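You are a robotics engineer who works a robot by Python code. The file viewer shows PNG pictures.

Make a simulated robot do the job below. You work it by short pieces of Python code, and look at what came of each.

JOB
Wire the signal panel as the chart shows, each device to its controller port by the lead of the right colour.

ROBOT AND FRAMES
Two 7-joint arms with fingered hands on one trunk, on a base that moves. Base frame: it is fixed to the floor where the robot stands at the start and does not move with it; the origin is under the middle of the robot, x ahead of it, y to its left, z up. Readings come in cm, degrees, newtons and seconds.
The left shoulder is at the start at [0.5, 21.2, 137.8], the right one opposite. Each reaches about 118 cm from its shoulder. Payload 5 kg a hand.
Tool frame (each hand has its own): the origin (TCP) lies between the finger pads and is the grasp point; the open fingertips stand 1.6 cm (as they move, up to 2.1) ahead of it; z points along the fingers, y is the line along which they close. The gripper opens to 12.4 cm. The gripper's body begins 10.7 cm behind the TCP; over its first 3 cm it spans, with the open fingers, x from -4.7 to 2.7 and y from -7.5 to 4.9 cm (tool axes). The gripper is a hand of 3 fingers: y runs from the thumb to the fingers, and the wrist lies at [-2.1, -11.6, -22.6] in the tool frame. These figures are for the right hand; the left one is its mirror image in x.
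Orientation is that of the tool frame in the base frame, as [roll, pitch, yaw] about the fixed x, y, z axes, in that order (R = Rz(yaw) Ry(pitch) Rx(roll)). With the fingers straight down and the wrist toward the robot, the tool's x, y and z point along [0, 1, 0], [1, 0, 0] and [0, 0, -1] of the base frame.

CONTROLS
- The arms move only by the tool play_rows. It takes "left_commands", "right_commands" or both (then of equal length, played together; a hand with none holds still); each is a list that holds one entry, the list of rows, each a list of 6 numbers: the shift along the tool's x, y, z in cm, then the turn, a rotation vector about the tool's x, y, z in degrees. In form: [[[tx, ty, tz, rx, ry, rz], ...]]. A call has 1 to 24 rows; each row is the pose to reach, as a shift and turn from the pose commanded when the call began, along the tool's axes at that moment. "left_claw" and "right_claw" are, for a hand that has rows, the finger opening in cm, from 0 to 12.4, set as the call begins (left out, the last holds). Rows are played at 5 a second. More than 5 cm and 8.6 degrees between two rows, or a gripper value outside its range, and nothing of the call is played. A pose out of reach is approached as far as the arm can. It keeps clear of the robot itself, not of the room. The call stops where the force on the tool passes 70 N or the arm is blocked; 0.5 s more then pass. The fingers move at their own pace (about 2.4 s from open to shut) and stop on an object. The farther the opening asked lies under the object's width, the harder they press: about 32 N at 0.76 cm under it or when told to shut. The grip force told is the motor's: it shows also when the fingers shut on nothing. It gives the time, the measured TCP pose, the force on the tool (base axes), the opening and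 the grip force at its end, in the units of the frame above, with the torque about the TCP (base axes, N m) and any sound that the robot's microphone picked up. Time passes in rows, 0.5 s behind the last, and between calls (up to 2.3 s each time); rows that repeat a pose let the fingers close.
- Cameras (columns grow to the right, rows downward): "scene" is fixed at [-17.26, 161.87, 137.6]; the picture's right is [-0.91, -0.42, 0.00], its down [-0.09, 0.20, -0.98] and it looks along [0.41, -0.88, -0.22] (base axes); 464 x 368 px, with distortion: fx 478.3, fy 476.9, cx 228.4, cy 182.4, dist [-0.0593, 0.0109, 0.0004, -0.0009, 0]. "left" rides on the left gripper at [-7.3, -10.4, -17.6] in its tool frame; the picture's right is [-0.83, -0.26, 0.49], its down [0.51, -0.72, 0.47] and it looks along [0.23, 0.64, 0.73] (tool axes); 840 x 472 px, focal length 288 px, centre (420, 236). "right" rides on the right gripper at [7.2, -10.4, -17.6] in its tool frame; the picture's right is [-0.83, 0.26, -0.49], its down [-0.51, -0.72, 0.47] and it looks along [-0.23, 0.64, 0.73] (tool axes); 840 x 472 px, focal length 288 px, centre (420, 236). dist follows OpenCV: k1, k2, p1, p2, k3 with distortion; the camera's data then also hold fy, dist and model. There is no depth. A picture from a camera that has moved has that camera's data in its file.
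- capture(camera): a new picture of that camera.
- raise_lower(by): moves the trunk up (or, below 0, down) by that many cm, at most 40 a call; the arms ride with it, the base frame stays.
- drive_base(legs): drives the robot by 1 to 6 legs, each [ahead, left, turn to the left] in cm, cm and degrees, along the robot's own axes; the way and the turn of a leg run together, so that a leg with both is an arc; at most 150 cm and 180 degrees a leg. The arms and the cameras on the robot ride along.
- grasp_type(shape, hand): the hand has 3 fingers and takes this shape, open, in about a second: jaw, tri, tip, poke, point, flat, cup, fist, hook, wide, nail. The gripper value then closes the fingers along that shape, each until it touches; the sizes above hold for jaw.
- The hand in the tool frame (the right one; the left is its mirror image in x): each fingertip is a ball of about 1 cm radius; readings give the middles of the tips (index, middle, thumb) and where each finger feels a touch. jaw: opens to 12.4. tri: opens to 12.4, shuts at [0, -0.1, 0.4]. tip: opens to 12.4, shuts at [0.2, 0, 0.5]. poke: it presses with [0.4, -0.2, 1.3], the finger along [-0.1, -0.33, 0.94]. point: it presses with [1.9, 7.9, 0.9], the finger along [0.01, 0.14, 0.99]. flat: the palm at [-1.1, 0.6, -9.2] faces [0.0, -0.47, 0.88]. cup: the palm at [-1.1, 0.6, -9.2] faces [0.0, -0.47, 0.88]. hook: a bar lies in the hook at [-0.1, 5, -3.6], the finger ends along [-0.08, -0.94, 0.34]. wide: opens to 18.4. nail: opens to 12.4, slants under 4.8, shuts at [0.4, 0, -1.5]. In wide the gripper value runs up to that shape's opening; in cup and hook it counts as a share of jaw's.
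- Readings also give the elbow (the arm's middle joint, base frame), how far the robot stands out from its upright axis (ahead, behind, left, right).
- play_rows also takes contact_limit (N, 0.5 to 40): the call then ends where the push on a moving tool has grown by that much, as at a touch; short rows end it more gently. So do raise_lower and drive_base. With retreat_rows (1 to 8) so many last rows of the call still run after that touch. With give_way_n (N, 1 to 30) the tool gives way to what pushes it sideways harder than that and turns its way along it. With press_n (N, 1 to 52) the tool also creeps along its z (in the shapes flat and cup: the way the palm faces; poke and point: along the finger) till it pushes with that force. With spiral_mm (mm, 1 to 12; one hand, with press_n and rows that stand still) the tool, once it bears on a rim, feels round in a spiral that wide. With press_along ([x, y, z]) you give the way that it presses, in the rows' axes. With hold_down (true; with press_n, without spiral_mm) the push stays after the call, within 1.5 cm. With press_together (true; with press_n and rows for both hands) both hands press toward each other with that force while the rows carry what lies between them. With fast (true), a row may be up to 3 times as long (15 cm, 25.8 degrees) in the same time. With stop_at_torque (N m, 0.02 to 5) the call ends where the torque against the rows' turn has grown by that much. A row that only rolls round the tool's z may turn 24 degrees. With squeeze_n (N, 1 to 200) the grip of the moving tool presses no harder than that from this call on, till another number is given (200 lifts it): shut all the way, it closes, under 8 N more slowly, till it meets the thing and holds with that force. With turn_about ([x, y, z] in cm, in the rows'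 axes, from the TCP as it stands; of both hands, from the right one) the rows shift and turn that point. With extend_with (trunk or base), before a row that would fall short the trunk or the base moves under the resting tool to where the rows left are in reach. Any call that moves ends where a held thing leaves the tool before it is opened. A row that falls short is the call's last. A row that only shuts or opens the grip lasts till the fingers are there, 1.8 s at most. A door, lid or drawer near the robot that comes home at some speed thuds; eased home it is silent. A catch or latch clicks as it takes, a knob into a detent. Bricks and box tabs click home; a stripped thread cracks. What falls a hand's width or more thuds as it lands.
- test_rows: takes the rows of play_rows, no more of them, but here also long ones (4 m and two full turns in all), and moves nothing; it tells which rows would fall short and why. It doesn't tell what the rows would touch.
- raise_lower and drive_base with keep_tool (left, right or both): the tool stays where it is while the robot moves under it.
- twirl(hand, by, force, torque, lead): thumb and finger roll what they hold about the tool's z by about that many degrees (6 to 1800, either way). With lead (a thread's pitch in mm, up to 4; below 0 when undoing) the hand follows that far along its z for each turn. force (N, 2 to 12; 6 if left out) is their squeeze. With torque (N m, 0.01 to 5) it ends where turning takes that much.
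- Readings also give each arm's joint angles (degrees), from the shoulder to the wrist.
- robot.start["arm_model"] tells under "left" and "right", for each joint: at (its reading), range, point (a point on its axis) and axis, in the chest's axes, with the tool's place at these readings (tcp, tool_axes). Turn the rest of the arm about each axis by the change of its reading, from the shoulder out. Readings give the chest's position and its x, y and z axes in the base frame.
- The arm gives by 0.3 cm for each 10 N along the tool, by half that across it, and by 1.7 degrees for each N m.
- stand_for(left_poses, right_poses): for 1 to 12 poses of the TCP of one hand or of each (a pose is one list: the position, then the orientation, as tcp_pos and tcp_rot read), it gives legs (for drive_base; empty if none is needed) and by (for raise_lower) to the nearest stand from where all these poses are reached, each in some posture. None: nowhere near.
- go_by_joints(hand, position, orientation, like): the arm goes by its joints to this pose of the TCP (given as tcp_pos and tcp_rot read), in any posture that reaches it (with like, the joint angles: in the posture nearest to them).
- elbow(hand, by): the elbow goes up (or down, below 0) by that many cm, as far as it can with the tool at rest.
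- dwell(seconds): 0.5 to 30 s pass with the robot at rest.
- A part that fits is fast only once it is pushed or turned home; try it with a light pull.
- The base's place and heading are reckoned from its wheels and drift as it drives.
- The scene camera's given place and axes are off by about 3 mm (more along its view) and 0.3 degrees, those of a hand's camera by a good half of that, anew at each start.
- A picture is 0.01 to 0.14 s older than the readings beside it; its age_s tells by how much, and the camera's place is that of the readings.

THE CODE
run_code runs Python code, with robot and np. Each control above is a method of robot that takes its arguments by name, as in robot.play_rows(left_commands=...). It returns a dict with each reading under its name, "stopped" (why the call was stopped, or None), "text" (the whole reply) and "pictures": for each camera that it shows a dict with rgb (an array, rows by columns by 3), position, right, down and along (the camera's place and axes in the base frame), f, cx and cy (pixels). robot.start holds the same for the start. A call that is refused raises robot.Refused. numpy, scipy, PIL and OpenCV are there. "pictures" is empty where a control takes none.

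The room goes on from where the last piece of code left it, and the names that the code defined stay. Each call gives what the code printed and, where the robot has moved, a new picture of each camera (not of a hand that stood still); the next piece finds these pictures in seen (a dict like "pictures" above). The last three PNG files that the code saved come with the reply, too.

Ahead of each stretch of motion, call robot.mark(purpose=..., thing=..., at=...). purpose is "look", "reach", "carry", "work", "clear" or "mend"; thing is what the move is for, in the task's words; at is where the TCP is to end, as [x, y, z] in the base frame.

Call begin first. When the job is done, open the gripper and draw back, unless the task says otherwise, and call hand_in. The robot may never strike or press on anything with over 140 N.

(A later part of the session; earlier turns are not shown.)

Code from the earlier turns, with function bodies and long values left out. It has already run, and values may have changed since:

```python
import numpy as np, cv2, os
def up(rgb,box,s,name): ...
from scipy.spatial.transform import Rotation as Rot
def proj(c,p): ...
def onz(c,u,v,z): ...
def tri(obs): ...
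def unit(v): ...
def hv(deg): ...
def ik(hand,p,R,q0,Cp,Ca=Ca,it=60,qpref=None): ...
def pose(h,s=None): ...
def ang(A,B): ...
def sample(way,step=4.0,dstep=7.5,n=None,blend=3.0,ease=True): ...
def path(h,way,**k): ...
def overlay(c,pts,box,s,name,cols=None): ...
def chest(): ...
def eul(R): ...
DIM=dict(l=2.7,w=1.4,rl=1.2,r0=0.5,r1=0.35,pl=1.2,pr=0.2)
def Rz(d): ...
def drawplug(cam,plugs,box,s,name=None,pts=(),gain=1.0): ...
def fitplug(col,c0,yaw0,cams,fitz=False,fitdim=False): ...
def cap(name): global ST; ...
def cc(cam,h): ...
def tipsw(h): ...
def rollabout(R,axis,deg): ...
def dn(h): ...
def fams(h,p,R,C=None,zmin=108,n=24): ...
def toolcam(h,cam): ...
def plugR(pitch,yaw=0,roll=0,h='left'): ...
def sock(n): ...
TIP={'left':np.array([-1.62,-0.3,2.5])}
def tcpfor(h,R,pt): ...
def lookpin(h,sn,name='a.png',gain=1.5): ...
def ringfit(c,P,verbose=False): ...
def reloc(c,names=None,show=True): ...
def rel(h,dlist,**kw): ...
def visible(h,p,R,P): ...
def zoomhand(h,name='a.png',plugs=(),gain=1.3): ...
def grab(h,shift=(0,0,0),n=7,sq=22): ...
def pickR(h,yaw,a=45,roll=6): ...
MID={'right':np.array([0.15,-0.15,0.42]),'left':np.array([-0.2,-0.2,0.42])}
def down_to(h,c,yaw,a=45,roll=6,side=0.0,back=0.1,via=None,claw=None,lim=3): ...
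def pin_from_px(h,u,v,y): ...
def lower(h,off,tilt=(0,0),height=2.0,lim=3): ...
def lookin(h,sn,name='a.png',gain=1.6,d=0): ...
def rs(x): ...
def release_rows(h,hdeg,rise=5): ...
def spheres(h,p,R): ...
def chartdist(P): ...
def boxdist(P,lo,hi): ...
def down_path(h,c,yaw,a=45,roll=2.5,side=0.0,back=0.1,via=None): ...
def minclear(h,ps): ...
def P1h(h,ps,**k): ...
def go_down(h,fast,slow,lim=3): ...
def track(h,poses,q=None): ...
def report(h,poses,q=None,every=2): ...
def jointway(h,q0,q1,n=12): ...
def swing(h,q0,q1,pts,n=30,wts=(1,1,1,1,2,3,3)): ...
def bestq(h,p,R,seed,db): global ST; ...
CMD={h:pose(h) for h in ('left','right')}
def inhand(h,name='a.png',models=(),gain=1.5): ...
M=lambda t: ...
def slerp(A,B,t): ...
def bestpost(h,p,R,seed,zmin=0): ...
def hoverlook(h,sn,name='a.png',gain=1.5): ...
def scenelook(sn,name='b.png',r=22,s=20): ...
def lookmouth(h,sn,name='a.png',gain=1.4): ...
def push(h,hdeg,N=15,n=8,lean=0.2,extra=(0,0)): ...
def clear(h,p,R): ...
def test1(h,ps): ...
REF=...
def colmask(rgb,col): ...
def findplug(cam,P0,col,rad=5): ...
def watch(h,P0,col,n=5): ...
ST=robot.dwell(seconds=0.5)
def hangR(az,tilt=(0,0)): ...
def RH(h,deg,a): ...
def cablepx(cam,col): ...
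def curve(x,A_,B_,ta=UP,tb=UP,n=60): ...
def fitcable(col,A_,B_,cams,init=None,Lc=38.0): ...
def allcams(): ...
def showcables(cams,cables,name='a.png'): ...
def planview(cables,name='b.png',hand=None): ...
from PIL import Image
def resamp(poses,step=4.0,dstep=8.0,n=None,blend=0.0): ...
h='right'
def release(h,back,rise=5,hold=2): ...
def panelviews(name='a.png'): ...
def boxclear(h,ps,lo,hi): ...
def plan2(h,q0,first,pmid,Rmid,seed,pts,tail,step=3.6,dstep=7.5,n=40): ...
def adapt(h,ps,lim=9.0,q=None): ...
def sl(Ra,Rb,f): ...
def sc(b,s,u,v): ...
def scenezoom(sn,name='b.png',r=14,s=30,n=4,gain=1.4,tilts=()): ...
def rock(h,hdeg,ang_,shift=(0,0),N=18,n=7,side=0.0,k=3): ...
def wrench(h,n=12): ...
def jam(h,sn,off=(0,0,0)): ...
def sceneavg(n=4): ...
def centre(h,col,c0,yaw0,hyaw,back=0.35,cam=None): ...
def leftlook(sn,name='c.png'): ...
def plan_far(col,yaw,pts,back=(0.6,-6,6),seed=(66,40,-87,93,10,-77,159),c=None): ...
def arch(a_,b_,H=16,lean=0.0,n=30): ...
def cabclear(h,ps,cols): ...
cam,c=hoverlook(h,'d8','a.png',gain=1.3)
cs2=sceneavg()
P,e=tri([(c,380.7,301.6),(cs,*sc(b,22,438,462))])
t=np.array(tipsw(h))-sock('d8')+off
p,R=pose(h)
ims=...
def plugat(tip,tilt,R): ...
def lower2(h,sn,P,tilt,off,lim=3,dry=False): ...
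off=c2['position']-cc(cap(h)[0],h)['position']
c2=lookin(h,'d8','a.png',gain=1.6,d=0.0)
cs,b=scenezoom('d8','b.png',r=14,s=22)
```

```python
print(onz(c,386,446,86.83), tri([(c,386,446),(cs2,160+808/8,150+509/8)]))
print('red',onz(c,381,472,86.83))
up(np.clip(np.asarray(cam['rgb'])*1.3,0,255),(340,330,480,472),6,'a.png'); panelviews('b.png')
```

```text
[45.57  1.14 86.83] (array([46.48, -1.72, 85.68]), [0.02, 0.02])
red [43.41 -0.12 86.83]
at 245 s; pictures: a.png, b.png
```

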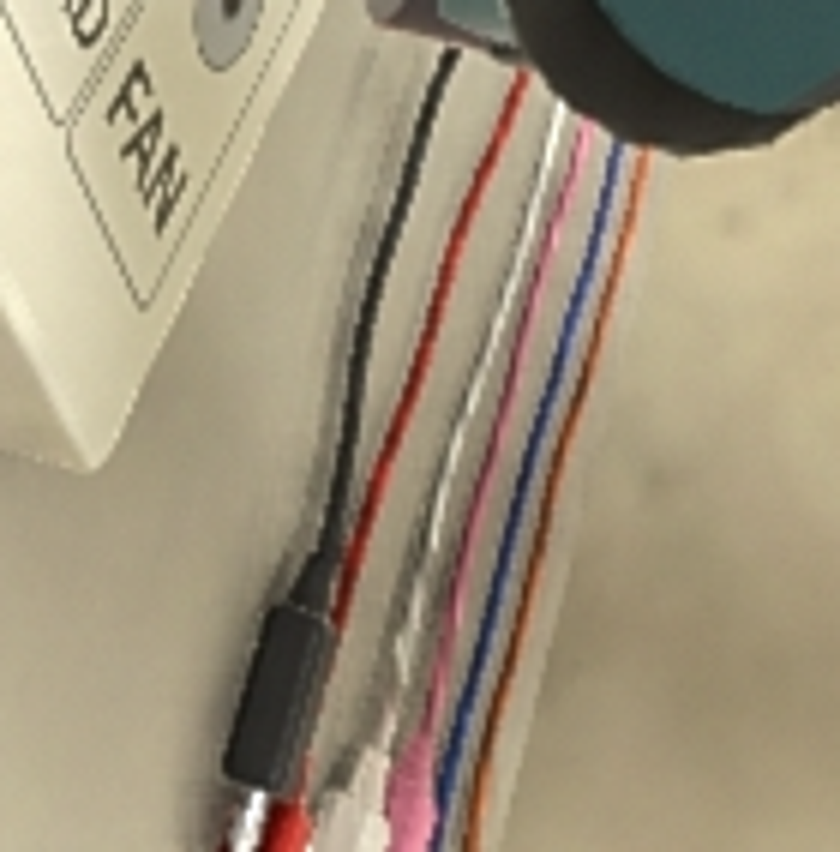

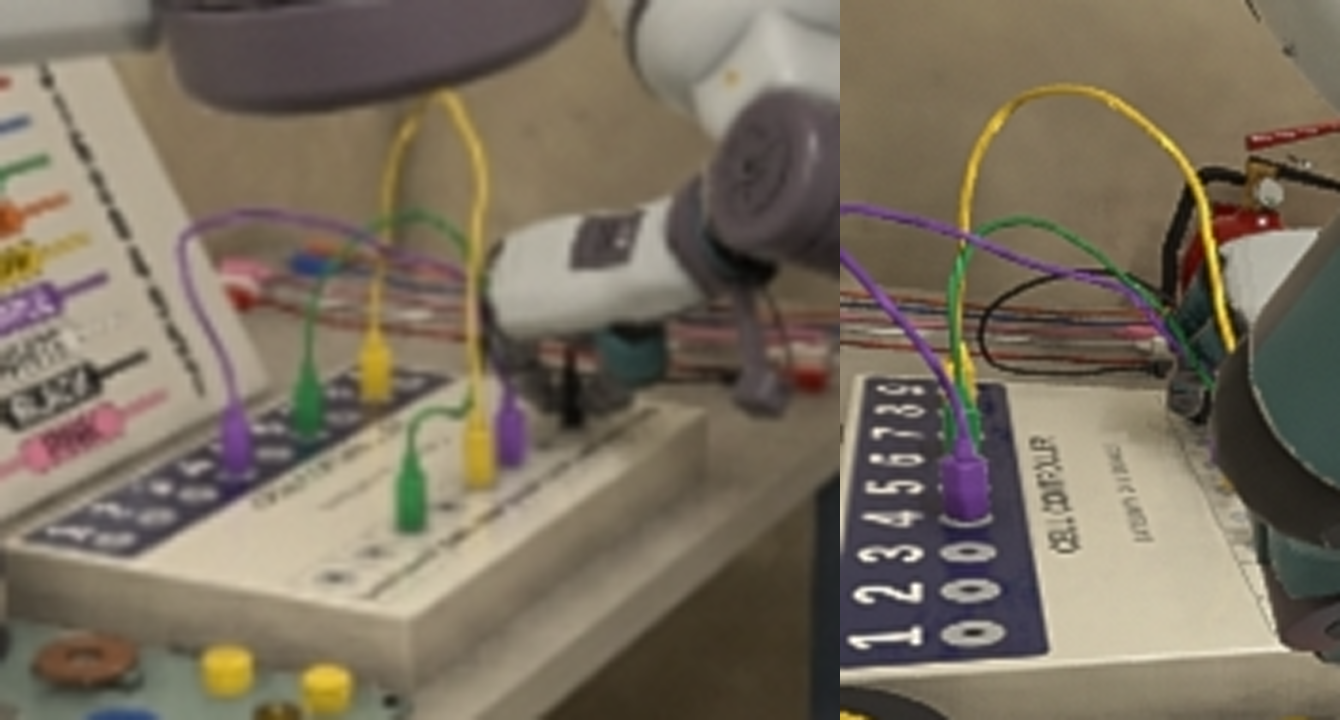

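```python
def plan_near(cn,yw,pts,back=(-2.5,1.5,4.0),bk=5,upz=4.5,side=0.8):
    p,R=pose(h); Rn=pickR(h,yw,45,2.5); gn=np.array([cn[0],cn[1],87.3])-Rn@MID[h]; pre=gn-bk*hv(yw)+side*hv(yw+90)+[0,0,upz]
    p1=p+np.array(back); way=[(p1,R)]+[(np.array(x,float),sl(R,Rn,f)) for x,f in pts]+[(pre,Rn)]
    return sample([(p,R)]+way,step=4,dstep=7.0,blend=3),gn,p1
ps,gn,p1=plan_near((45.6,1.0),183,[((41,17,103),0.35),((44,5,101),0.8)])
tr=report(h,ps,every=3); print(len(ps),test1(h,ps))
```

```text
0 FAIL [46. 25. 94.] [  96.    7. -135.  129.   33. -115.  109.] dq 2 E [ 50.   6. 135.] W [ 28.  35. 109.]
3 ok [43. 22. 99.] [ 107.   20. -135.  143.   31.  -97.  101.] dq 9 E [ 48.  -5. 144.] W [ 28.  27. 119.]
4 FAIL [ 42.  21. 100.] [ 112.   27. -136.  144.   29.  -87.   96.] dq 10 E [ 45. -10. 147.] W [ 30.  23. 121.]
5 FAIL [ 42.  19. 101.] [ 116.   34. -138.  144.   30.  -77.   90.] dq 11 E [ 42. -15. 149.] W [ 33.  20. 123.]
6 FAIL [ 41.  18. 102.] [ 122.   40. -141.  144.   32.  -65.   82.] dq 12 E [ 38. -20. 151.] W [ 35.  16. 125.]
7 FAIL [ 41.  16. 103.] [ 126.   46. -144.  144.   37.  -53.   72.] dq 12 E [ 34. -23. 153.] W [ 36.  13. 127.]
9 ok [ 42.  13. 102.] [ 130.   55. -147.  139.   60.  -37.   40.] dq 19 E [ 28. -29. 151.] W [ 39.   7. 127.]
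12 ok [ 43.   8. 102.] [ 125.   62. -143.  125.  111.  -40.  -19.] dq 17 E [ 25. -32. 147.] W [ 48.  -1. 125.]
15 ok [46.  4. 99.] [ 110.   58. -133.  105.  137.  -59.  -51.] dq 10 E [ 29. -30. 142.] W [ 58.  -7. 118.]
18 ok [51.  1. 92.] [  95.   46. -129.   78.  150.  -80.  -71.] dq 6 E [ 37. -23. 135.] W [ 69.  -9. 107.]
{'chart': (17.9, 18, 18), 'wall': (18.5, 22, 18), 'panel': (1.7, 0, 0), 'table': (4.4, 6, 18)}
19 right hand would fall short: row 5, 6, 7, 8, 9, 10, 11, 12, 13 (row 5: joint 4 at its end (1 is at the shoulder); short by 1.4 cm and 4.0 degrees; another posture of the arm reaches the last pose; wit
at 245 s; pictures: scene
```

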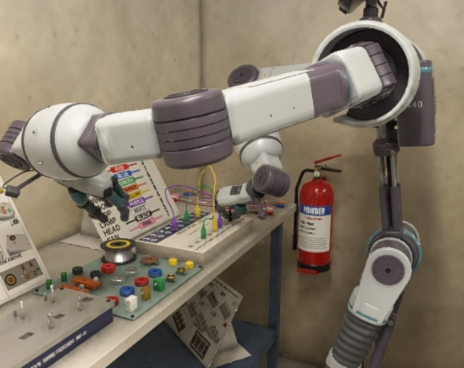

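```python
def plan_near(cn,yw,pts,back=(-2.0,1.5,3.5),bk=5,upz=4.5,side=0.8,seed=(80,44,-108,80,136,-88,-62),dstep=7.5):
    p,R=pose(h); Rn=pickR(h,yw,45,2.5); gn=np.array([cn[0],cn[1],87.3])-Rn@MID[h]; pre=gn-bk*hv(yw)+side*hv(yw+90)+[0,0,upz]
    p1=p+np.array(back); R1=sl(R,Rn,0.05); q1=track(h,sample([(p,R),(p1,R1)]))[-1]['q']; C,A=chest(); qf,ok=ik(h,pre,Rn,seed,C,A); assert ok
    sw=swing(h,q1,qf,[p1]+[np.array(x,float) for x in pts]+[pre],n=40)
    return sample([(p,R)]+sw,step=4,dstep=dstep,blend=1.5),gn,p1
ps,gn,p1=plan_near((45.6,1.0),183,[(45,20,102),(48,8,101)])
tr=report(h,ps,every=2); print(len(ps),test1(h,ps[:24]))
```

```text
0 ok [46. 25. 94.] [  97.    9. -135.  130.   31. -113.  107.] dq 3 E [ 50.   4. 135.] W [ 29.  34. 110.]
2 ok [45. 24. 97.] [ 102.   11. -130.  132.   42. -108.   96.] dq 6 E [ 50.   3. 140.] W [ 30.  35. 115.]
4 ok [ 45.  22. 100.] [ 106.   13. -128.  131.   53. -103.   82.] dq 7 E [ 49.   2. 143.] W [ 34.  35. 118.]
6 ok [ 45.  20. 101.] [ 108.   15. -126.  128.   64.  -99.   67.] dq 8 E [ 49.  -0. 145.] W [ 38.  35. 120.]
8 ok [ 46.  17. 102.] [ 109.   19. -126.  123.   74.  -95.   51.] dq 8 E [ 48.  -3. 145.] W [ 43.  34. 121.]
10 ok [ 46.  15. 102.] [ 108.   23. -125.  117.   83.  -93.   35.] dq 8 E [ 47.  -7. 144.] W [ 49.  31. 121.]
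12 ok [ 47.  12. 101.] [ 106.   28. -124.  111.   92.  -91.   20.] dq 8 E [ 45. -10. 143.] W [ 55.  27. 121.]
14 ok [ 48.   9. 101.] [ 103.   33. -122.  105.  100.  -91.    5.] dq 7 E [ 44. -14. 141.] W [ 60.  21. 120.]
16 ok [ 48.   7. 100.] [ 100.   38. -119.   99.  108.  -90.  -10.] dq 7 E [ 42. -17. 138.] W [ 64.  15. 118.]
18 ok [49.  5. 98.] [  95.   42. -115.   93.  115.  -90.  -24.] dq 7 E [ 40. -20. 135.] W [ 67.   9. 116.]
20 ok [50.  4. 96.] [  90.   45. -112.   87.  123.  -89.  -38.] dq 7 E [ 38. -22. 132.] W [ 69.   2. 113.]
22 ok [50.  2. 94.] [  85.   48. -107.   81.  130.  -88.  -52.] dq 7 E [ 35. -24. 130.] W [ 69.  -4. 109.]
24 ok [51.  1. 92.] [  81.   51. -104.   78.  135.  -87.  -62.] dq 3 E [ 33. -25. 128.] W [ 69.  -9. 107.]
{'chart': (13.3, 22, 19), 'wall': (18.1, 22, 22), 'panel': (1.7, 0, 0), 'table': (4.4, 6, 24)}
25 every row is in reach
at 245 s; pictures: scene
```

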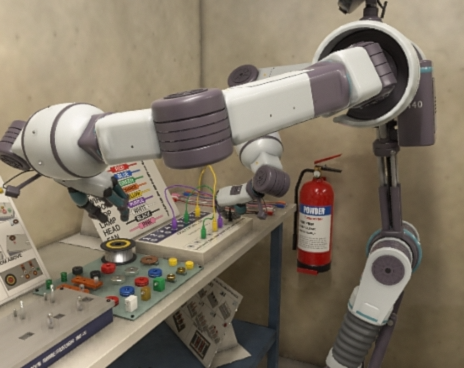

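```python
cc_=cabclear(h,ps,['yellow']); print(cc_)
if min(cc_[2:])>-1.0:
    hold,_=release(h,100,hold=3)
    robot.mark(purpose='clear',thing='black lead plug in the HEAD socket',at=[float(x) for x in p1])
    r=P1h(h,hold+ps[:2],rc=2.4,quiet=True); print(r['stopped'],r['right_wrist_force'])
    robot.mark(purpose='reach',thing='black lead, loose plug',at=[float(x) for x in gn])
    r=P1h(h,ps[2:])
    camB=cc(cap(h)[0],h)
    drawplug(camB,[(np.array([45.6,1.0,86.83]),Rz(183))],(320,260,450,370),8,'a.png',pts=tipsw(h),gain=1.3)
```

```text
[1.1, 0.8, 0.9, 1.2, 1.6, 2.3, 2.4, 2.5, 2.9, 3.0, 3.1, 3.1, 3.5, 4.4, 5.7, 6.8, 7.8, 8.8, 9.9, 10.9, 11.9, 13.1, 14.4, 16.0, 16.8]
None [0.8, 0.1, -0.3]
right err [ 0.08 -0.32  0.08] 0.31
t 251.9 stopped: None
right p [51.11, 0.32, 92.06] rot [-176.1, -45.1, -179.7] F [0.2, 0.1, -0.1] w 2.56 g 0.1 q [80.9, 50.6, -104.4, 77.5, 135.1, -87.1, -61.6] elb [33.38, -25.31, 128.21]
  | right joints allow a turn about the tool's z of: [230.0, -70.0]
  | stops so far: 1
at 252 s; pictures: scene, right, a.png
```

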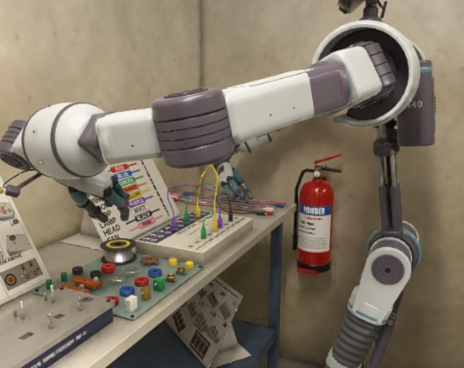

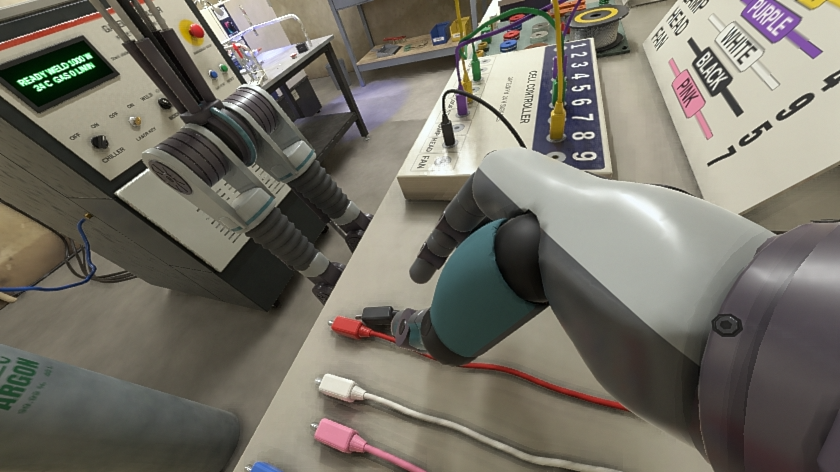

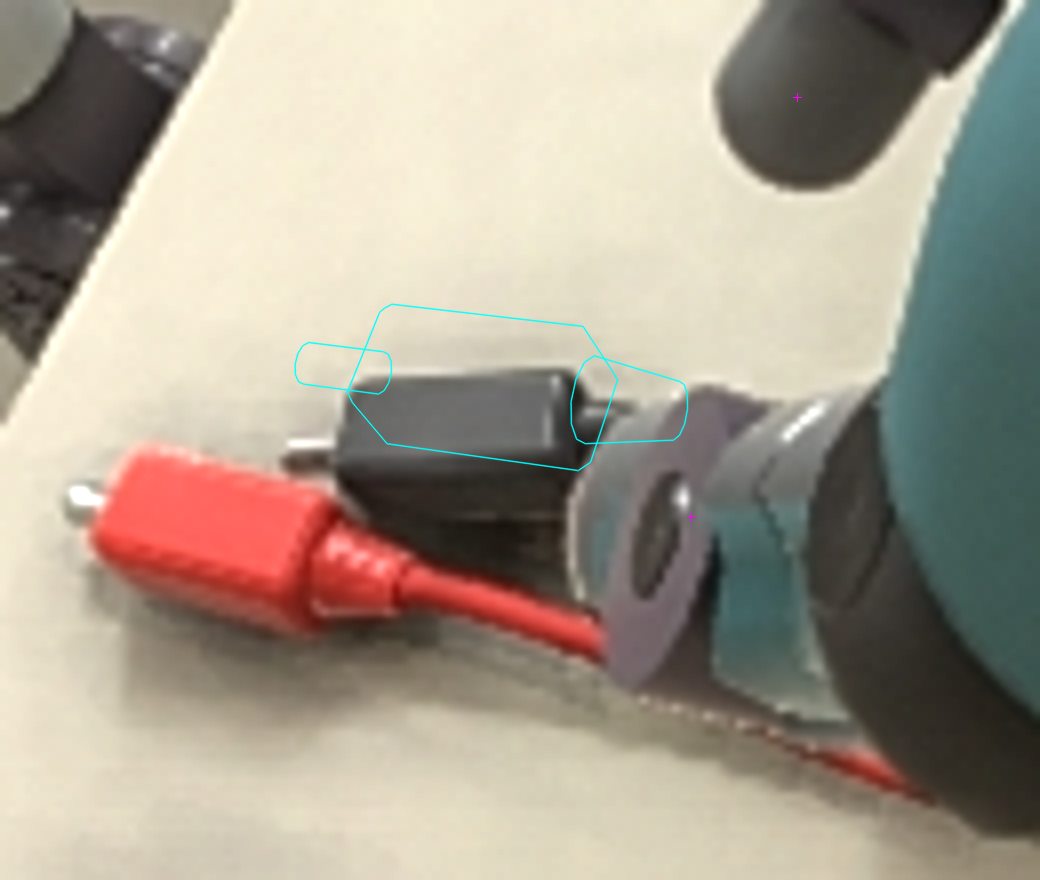

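```python
b0=(320,260)
tipw=onz(camB,*sc(b0,8,283,456),86.83); tail=onz(camB,*sc(b0,8,625,420),86.83); print(tipw,tail)
yb=np.degrees(np.arctan2(*(tipw-tail)[[1,0]]))%360; cb=tipw-hv(yb)*(1.05+1.4); print(cb,yb)
for uv in ((420,580),(520,610),(600,645),(800,745),(920,795)): print(onz(camB,*sc(b0,8,*uv),86.55))
cr,yr,_=fitplug('red',onz(camB,347,327,86.83),175,[camB]); print(cr,yr)
drawplug(camB,[(cb,Rz(yb)),(cr,Rz(yr))],(320,280,450,370),8,'a.png',gain=1.3)
```

```text
[43.43 -0.32 86.83] [47.53  0.9  86.83]
[45.78  0.38 86.83] 196.57562841213513
[45.66 -1.29 86.55]
[47.   -1.37 86.55]
[48.07 -1.55 86.55]
[50.61 -2.08 86.55]
[51.99 -2.28 86.55]
[43.21 -1.38 86.83] 178.4696679240908
at 252 s; pictures: a.png
```

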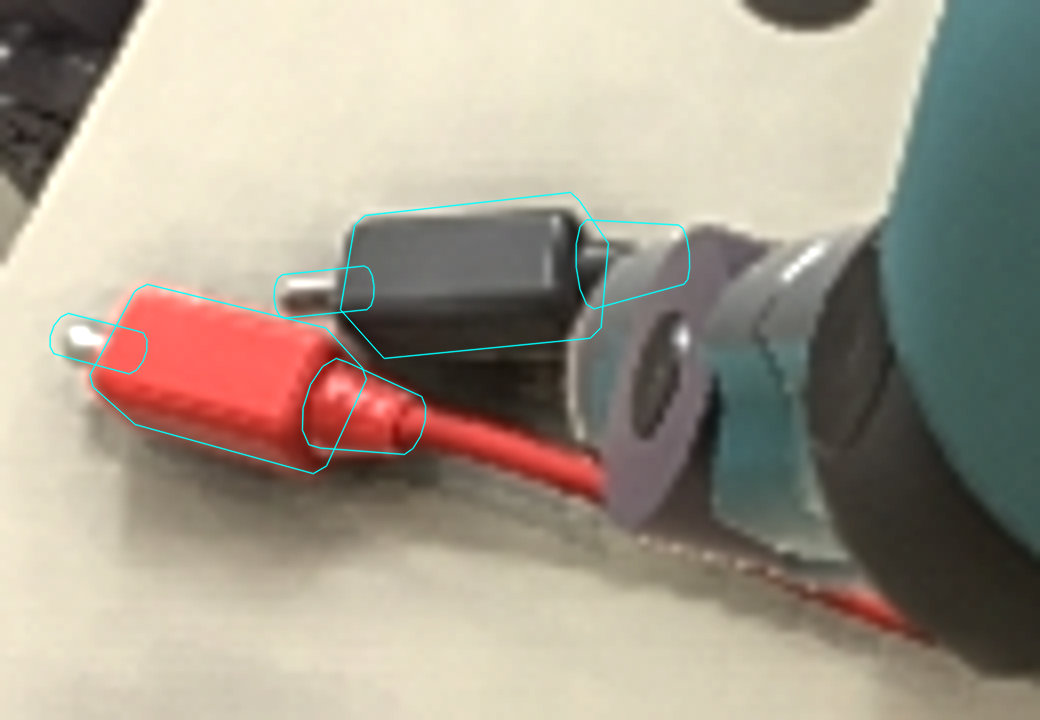

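```python
cy=np.array([45.78,0.35,86.83]); yw=196
fast,slow=down_path(h,cy,yw,back=0.35,side=-0.4)
g,Rg=slow[2]; g=g-[0,0,0.1]; L_=hv(yw-90)
sweep_=[(g+s*L_+[0,0,z],Rg) for s,z in ((0.35,0.62),(0.7,0.42),(1.1,0.3),(1.5,0.22),(1.5,0.22))]
print(g+Rg@MID[h], L_)
r=P1h(h,fast+sweep_); print(r['right_fingertips']); print(np.array(tipsw(h))[[0,2]])
cz=zoomhand(h,'a.png',[(cy+1.4*L_,Rz(yw))],gain=1.3)
```

```text
[46.01  0.83 87.3 ] [-0.28  0.96  0.  ]
right err [-0.01  0.21  0.09] 0.23
t 254.0 stopped: None
right p [45.93, 2.75, 87.79] rot [-176.2, -45.0, -166.8] F [-0.4, -0.1, -0.3] w 2.56 g 0.0 q [78.4, 48.1, -106.7, 82.9, 128.9, -86.9, -65.8] elb [34.38, -23.79, 125.96]
  | right joints allow a turn about the tool's z of: [230.0, -100.0]
  | stops so far: 1
[[0.16, 2.2, 0.49], [-1.24, -0.36, -5.65], [-0.03, -2.27, 0.29]]
[[44.89  4.73 87.45]
 [46.38  0.51 87.67]]
at 254 s; pictures: scene, right, a.png
```

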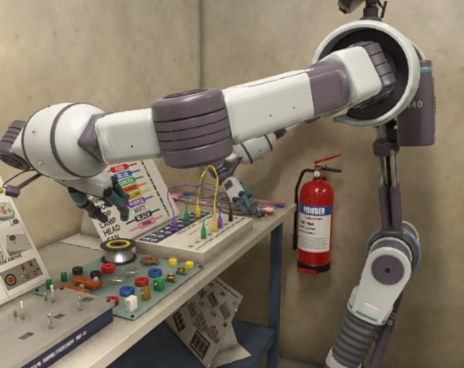

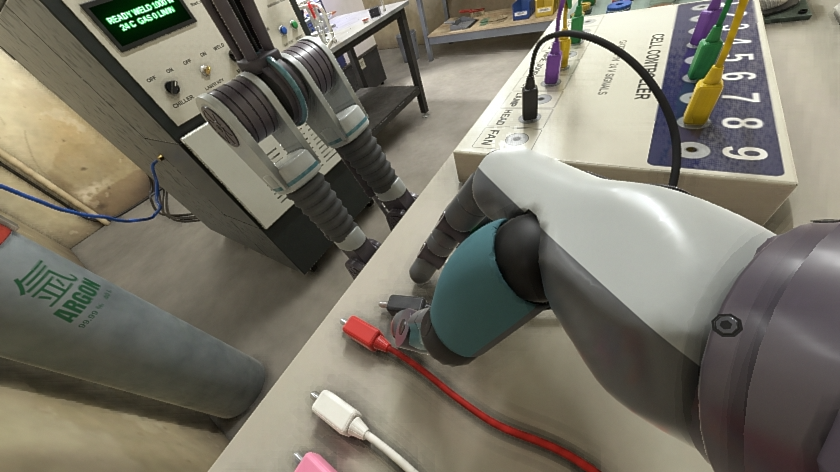

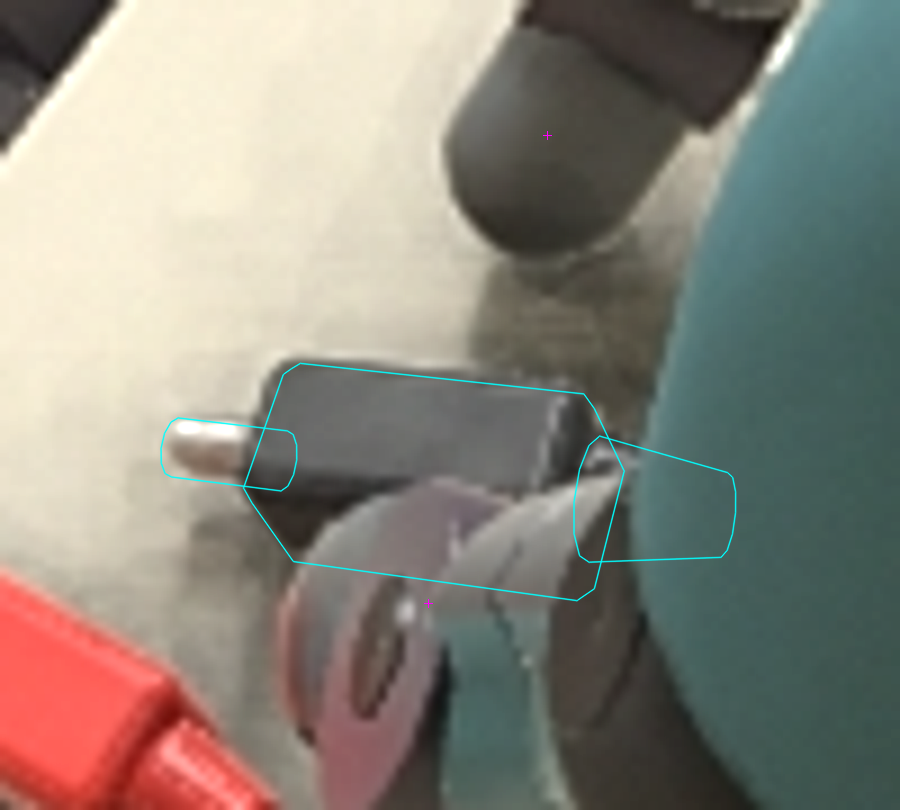

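```python
cy=cy+1.45*L_
p,R=CMD[h]
r=P1h(h,[(p-s*L_-[0,0,z],R) for s,z in ((0.25,0.05),(0.45,0.15),(0.5,0.3),(0.5,0.45),(0.5,0.6))],contact_limit=3); CMD[h]=(pose(h)[0],R)
t=np.array(tipsw(h)); print(t[[0,2]]); cz=zoomhand(h,'b.png',[(cy,Rz(yw))],gain=1.3)
d=cy-0.35*hv(yw)-(t[0]+t[2])/2; d[2]=0; print(d)
```

```text
right err [-0.08  0.2   0.43] 0.21
t 255.6 stopped: stopped in row 5 (right hand): the force on the tool changed by as much as was asked; the commanded pose now lies on the row's line, as far along as the tool got
right p [45.99, 2.26, 87.53] rot [-176.2, -45.0, -166.6] F [0.1, 0.2, 0.5] w 2.56 g 0.1 q [78.2, 48.2, -106.5, 82.4, 128.8, -87.2, -66.3] elb [34.12, -23.67, 126.09]
  | right_touch: [[-0.54, 2.32, 1.49], -, -]
  | right joints allow a turn about the tool's z of: [230.0, -100.0]
  | stops so far: 1
  | stopped in row 5 (right hand): the force on the tool changed by as much as was asked; the commanded pose now lies on the row's line, as far along as the tool got
[[44.94  4.23 87.19]
 [46.44  0.02 87.41]]
[ 0.02 -0.29  0.  ]
at 256 s; pictures: scene, right, b.png
```

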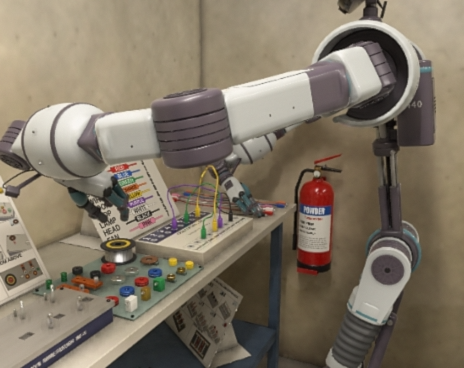

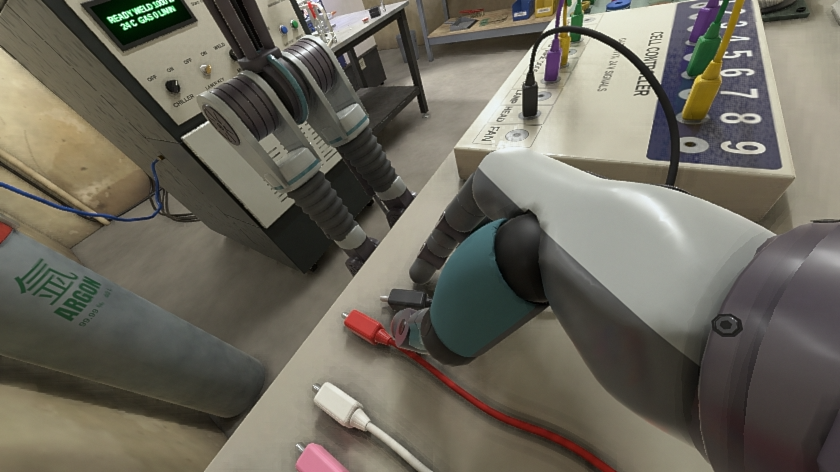

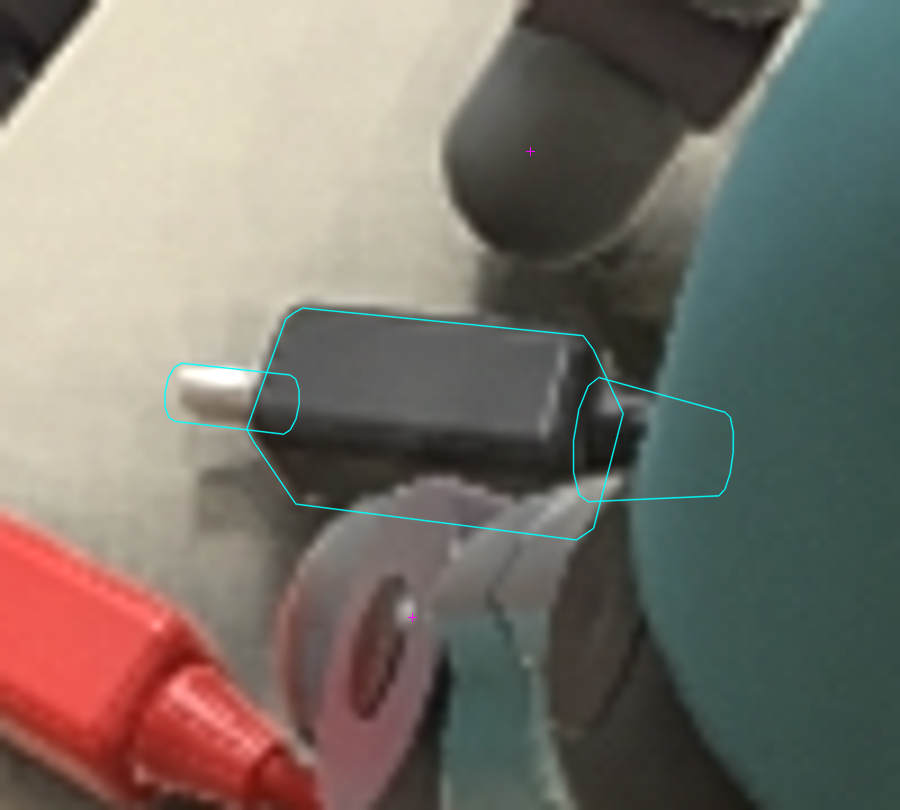

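```python
r=grab(h,(0.02,-0.2,0),n=7,sq=8)
cz=zoomhand(h,'a.png',[(cy,Rz(yw))],gain=1.3)
cL=reloc(cc(cap('left')[0],'left'),show=False); cS=sceneavg()
def cloud(col,cams,tol=0.45,lo=(42,14,90.2),hi=(68,54,113)):
    g=np.stack(np.meshgrid(*[np.arange(lo[i],hi[i],0.4) for i in range(3)],indexing='ij'),-1).reshape(-1,3); score=np.zeros(len(g))
    for cam in cams:
        px=cablepx(cam,col); H,W=np.asarray(cam['rgb']).shape[:2]; m=np.ones((H*2,W*2),np.uint8); ij=np.clip(np.round((px+0.5)*2-0.5).astype(int),0,[W*2-1,H*2-1]); m[ij[:,1],ij[:,0]]=0
        D=cv2.distanceTransform(m,cv2.DIST_L2,3)/2; uv=proj(cam,g); z=(g-cam['position'])@cam['along']; ij=np.round((uv+0.5)*2-0.5).astype(int)
        ins=(ij[:,0]>=0)&(ij[:,0]<2*W)&(ij[:,1]>=0)&(ij[:,1]<2*H)&(z>2); d=np.full(len(g),9.); d[ins]=D[ij[ins,1],ij[ins,0]]*z[ins]/cam['f']; score+=d<tol
    return g[score>=len(cams)]
def plancloud(cl_,name='b.png'):
    s=20; im=np.full((34*s,48*s,3),235,np.uint8); f=lambda P:(int((58-P[1])*s),int((72-P[0])*s))
    cv2.rectangle(im,f((65.1,53)),f((42.4,17.4)),(120,120,120),1)
    for a_ in 'cd':
        for k in range(1,10): cv2.circle(im,f(sock(a_+str(k))),13,(0,0,0),1); cv2.putText(im,a_+str(k),f(sock(a_+str(k))+[2.2 if a_=='c' else -2.2,0.5,0]),0,0.5,(0,0,0),1)
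    for col,P in cl_.items():
        k_=dict(REF,white=(170,170,170),black=(0,0,0))[col]; done=[]
        for p_ in P: cv2.circle(im,f(p_),2,k_,-1)
        for p_ in P[np.random.RandomState(0).permutation(len(P))]:
            if all(np.linalg.norm(p_[:2]-d_[:2])>2.5 for d_ in done): done.append(p_); cv2.putText(im,'%d'%round(p_[2]-90),f(p_+[0,-0.5,0]),0,0.55,k_,2)
    Image.fromarray(im).save(name)
CL={col:cloud(col,[cL,cS],tol=0.25) for col in ('purple','green','yellow')}
plancloud(CL,'b.png'); panelviews('c.png')
```

```text
right err [0.11 0.1  0.01] 0.2
t 257.4 stopped: None
right p [46.12, 2.16, 87.54] rot [-176.2, -45.0, -166.7] F [0.0, -0.7, 3.2] w 1.18 g 7.5 q [78.1, 48.3, -106.4, 82.1, 128.7, -87.4, -66.4] elb [34.38, -23.92, 125.82]
  | left_mean force: [-0.11, -0.14, 0.07]
  | right_mean force: [-0.04, 0.12, 1.24]
  | right_touch: [[0.2, 0.61, 0.51], -, [0.04, -0.86, 0.52]]
  | right joints allow a turn about the tool's z of: [230.0, -100.0]
  | stops so far: 1
[[0.32, 1.4, 0.45], [-1.21, -0.35, -6.76], [-0.01, -1.63, 0.32]] tips [[45.21  3.35 87.38]
 [46.36  0.52 87.38]]
at 257 s; pictures: scene, right, a.png, b.png, c.png
```

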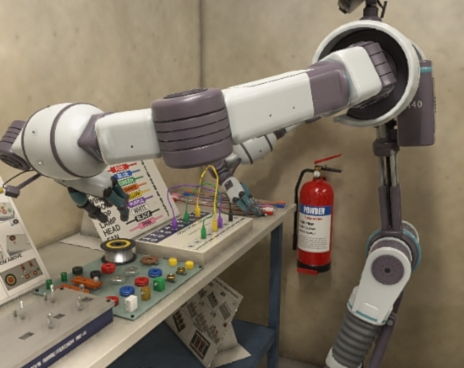

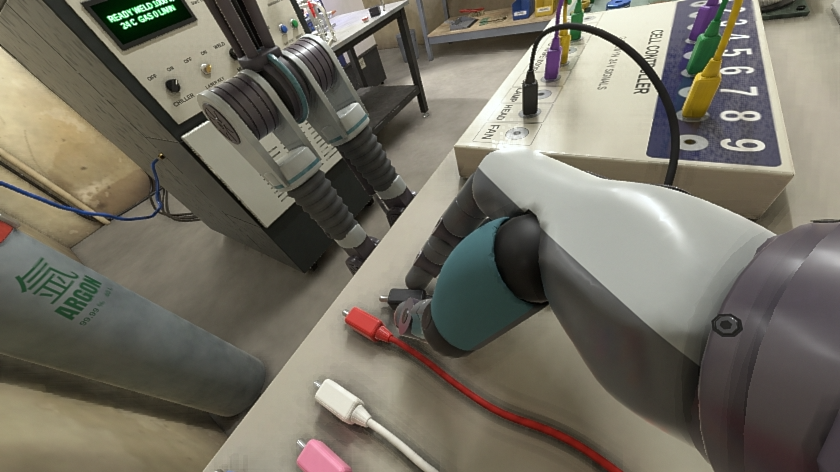

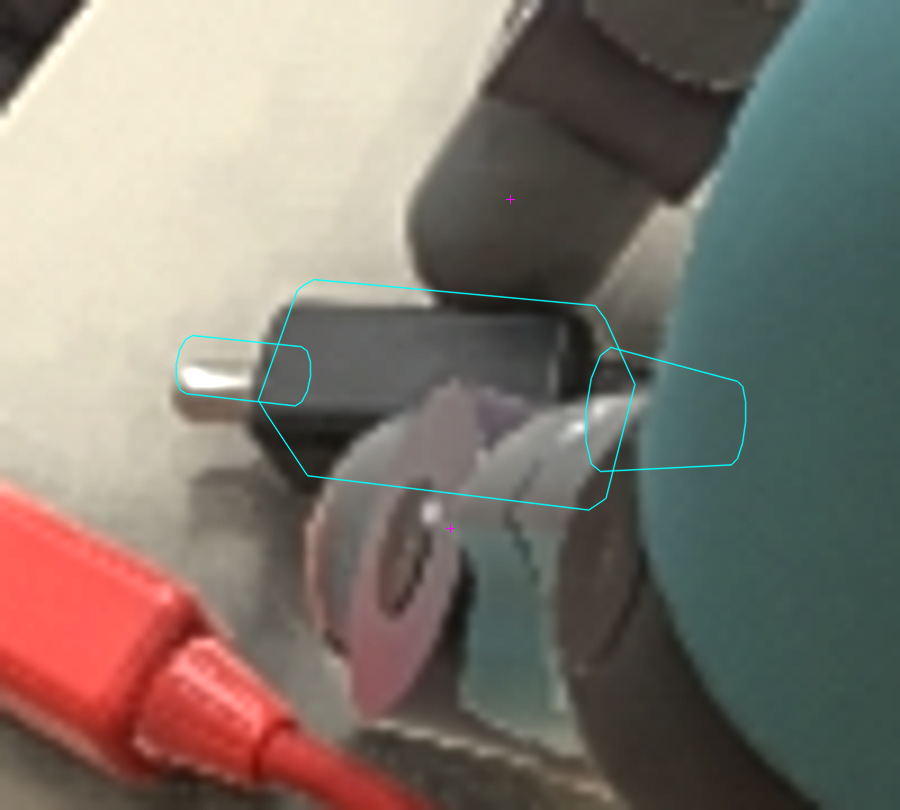

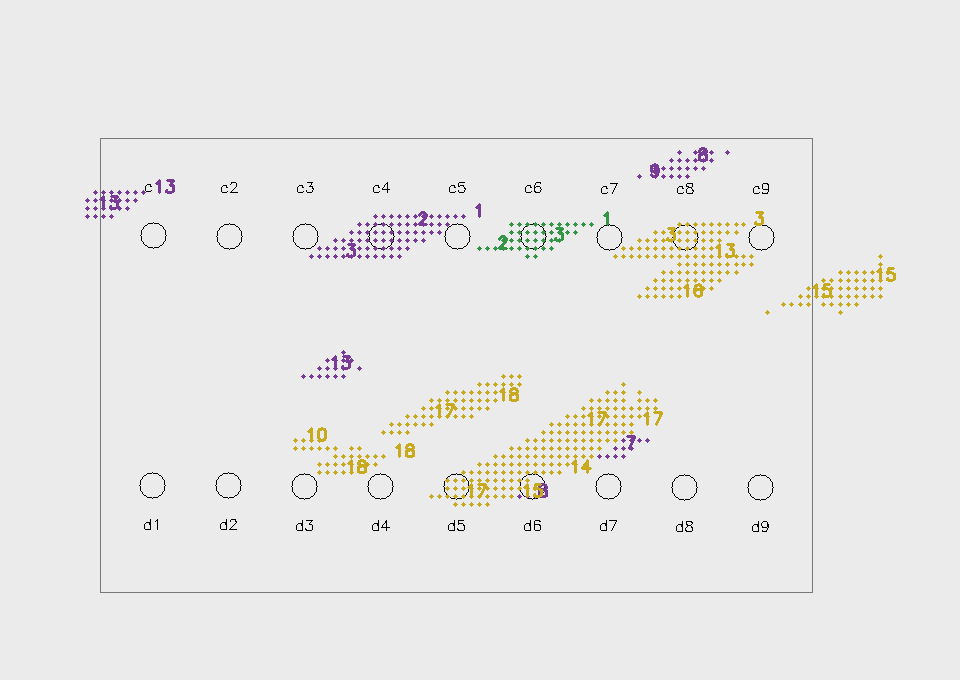

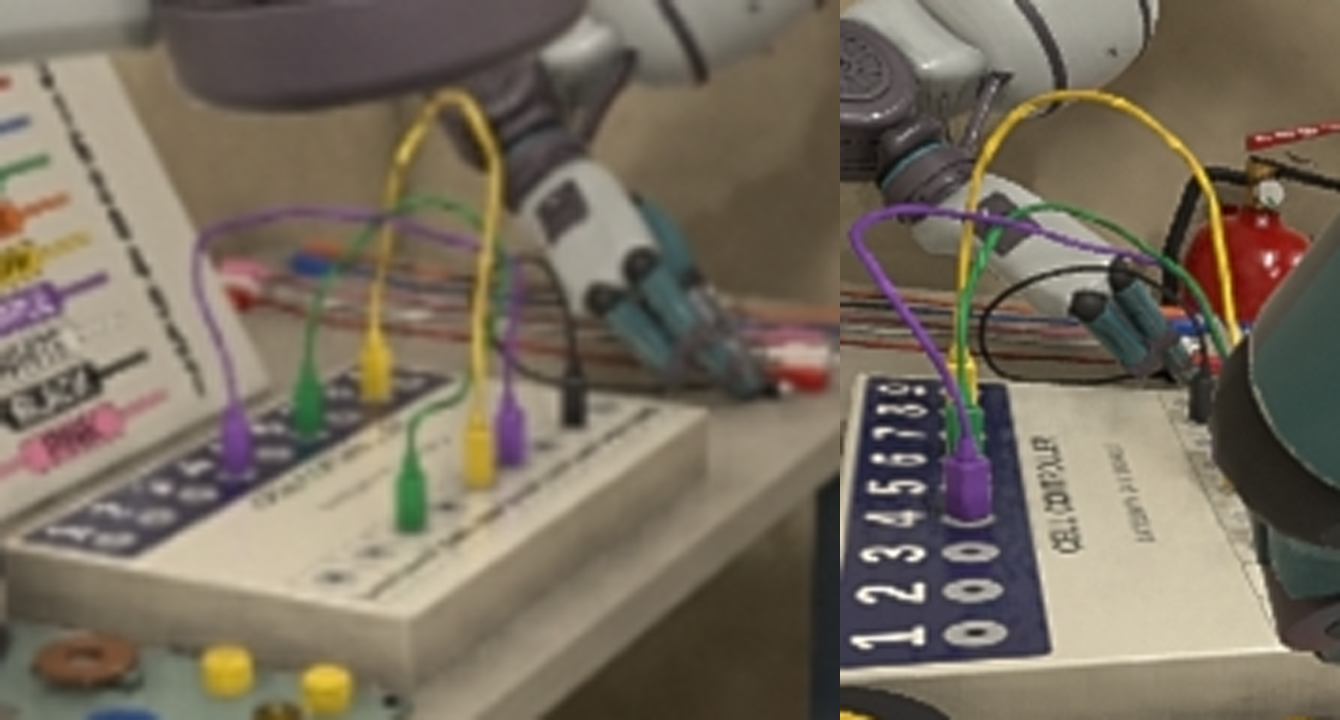

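```python
TIP['right']=np.array([1.7,-0.5,2.8])
p,R=pose(h); CMD[h]=(p-0.035*np.array(ST[h+'_wrist_force']),R)
Rc=Rot.from_rotvec(np.radians([0,6,0])).as_matrix()@RH(h,268,45); hov=tcpfor(h,Rc,sock('c5')+[0,-0.15,1.6])
way=[(p+[0.3,0,3.5],R),((50,10,104),sl(R,Rc,0.55)),((52.5,22,112.8),sl(R,Rc,0.9)),((56,34,112.8),Rc),((57.6,34.8,104),Rc),(hov+[-2.3,0,1.5],Rc),(hov,Rc)]
ps=adapt(h,path(h,way,step=4.0,dstep=7.5,blend=2.5),10)
tr=report(h,ps,every=2); print(len(ps),hov,cabclear(h,ps,['yellow'])); print(test1(h,ps[:24]))
```

```text
0 ok [46.  2. 89.] [  79.   49. -106.   84.  129.  -88.  -65.] dq 1 E [ 34. -24. 127.] W [ 66.  -3. 104.]
2 ok [47.  4. 94.] [  82.   51. -103.   89.  130.  -89.  -73.] dq 5 E [ 33. -26. 129.] W [ 66.  -2. 110.]
4 ok [48.  6. 97.] [ 82.  53. -99.  93. 131. -89. -83.] dq 5 E [ 33. -26. 130.] W [ 66.  -1. 114.]
6 ok [ 49.   8. 100.] [ 83.  54. -95.  96. 132. -89. -93.] dq 5 E [ 32. -27. 130.] W [ 65.  -0. 118.]
8 ok [ 50.  10. 103.] [  83.   55.  -91.   98.  134.  -89. -103.] dq 6 E [ 32. -27. 131.] W [ 65.   0. 121.]
10 ok [ 51.  14. 107.] [  83.   54.  -87.  100.  136.  -88. -113.] dq 5 E [ 32. -27. 131.] W [ 65.   3. 125.]
12 ok [ 52.  18. 110.] [  82.   51.  -83.  101.  137.  -88. -122.] dq 5 E [ 34. -25. 130.] W [ 65.   6. 128.]
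14 ok [ 53.  24. 113.] [  82.   47.  -80.  101.  138.  -87. -131.] dq 4 E [ 36. -23. 129.] W [ 66.  10. 130.]
16 ok [ 55.  31. 113.] [  81.   39.  -79.   96.  137.  -84. -135.] dq 4 E [ 40. -18. 128.] W [ 68.  17. 129.]
18 ok [ 57.  34. 107.] [  78.   34.  -80.   91.  134.  -83. -141.] dq 3 E [ 42. -14. 125.] W [ 70.  20. 124.]
20 ok [ 58.  34. 100.] [  74.   32.  -82.   86.  132.  -82. -147.] dq 3 E [ 41. -13. 122.] W [ 70.  20. 116.]
22 ok [60. 34. 95.] [  72.   29.  -83.   78.  130.  -84. -152.] dq 4 E [ 42. -11. 120.] W [ 73.  19. 111.]
{'chart': (5.8, 22, 22), 'wall': (14.7, 22, 22), 'panel': (3.0, 0, 22), 'table': (1.7, 6, 0)}
23 [59.98 34.22 94.82] [15.4, 14.9, 14.5, 14.2, 14.2, 14.3, 14.6, 15.0, 15.1, 14.4, 12.5, 10.3, 8.3, 6.5, 4.2, 2.5, 2.7, 2.9, 0.4, -0.4, -1.9, -0.7, -0.6]
every row is in reach
at 257 s; pictures: scene
```

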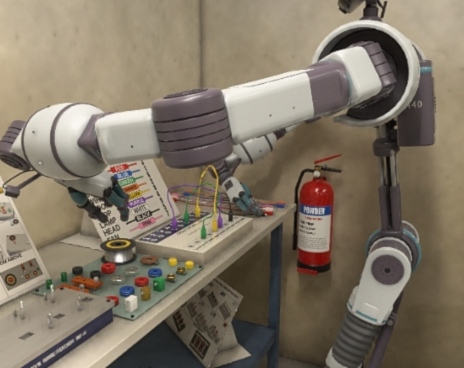

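```python
robot.mark(purpose='carry',thing='black lead plug to controller port 5',at=[float(x) for x in hov])
r=P1h(h,ps[:19],rc=0,squeeze_n=20); print(r['right_fingertips'])
panelviews('c.png'); cR=reloc(cc(cap(h)[0],h),show=False); cL=reloc(cc(cap('left')[0],'left'),show=False); cS=sceneavg()
overlay(cR,[sock('c5')+[dx,0,z] for z in (0,3,6,9,12) for dx in (0,-2.5)],(200,180,480,400),4,'a.png')
```

```text
right err [ 0.01 -0.   -0.15] 0.3
t 262.4 stopped: None
right p [57.0, 34.49, 107.22] rot [171.3, 44.7, -98.1] F [-0.3, -0.3, -0.2] w 1.0 g 20.0 q [77.6, 34.2, -79.9, 90.5, 134.4, -83.3, -141.1] elb [41.47, -14.56, 124.94]
  | right_touch: [[0.42, 0.68, 0.52], -, [0.3, -0.69, 0.33]]
  | right joints allow a turn about the tool's z of: [170.0, -50.0]
  | stops so far: 1
[[0.39, 1.3, 0.49], [-1.21, -0.31, -7.07], [0.26, -1.49, 0.28]]
at 262 s; pictures: scene, right, c.png, a.png
```

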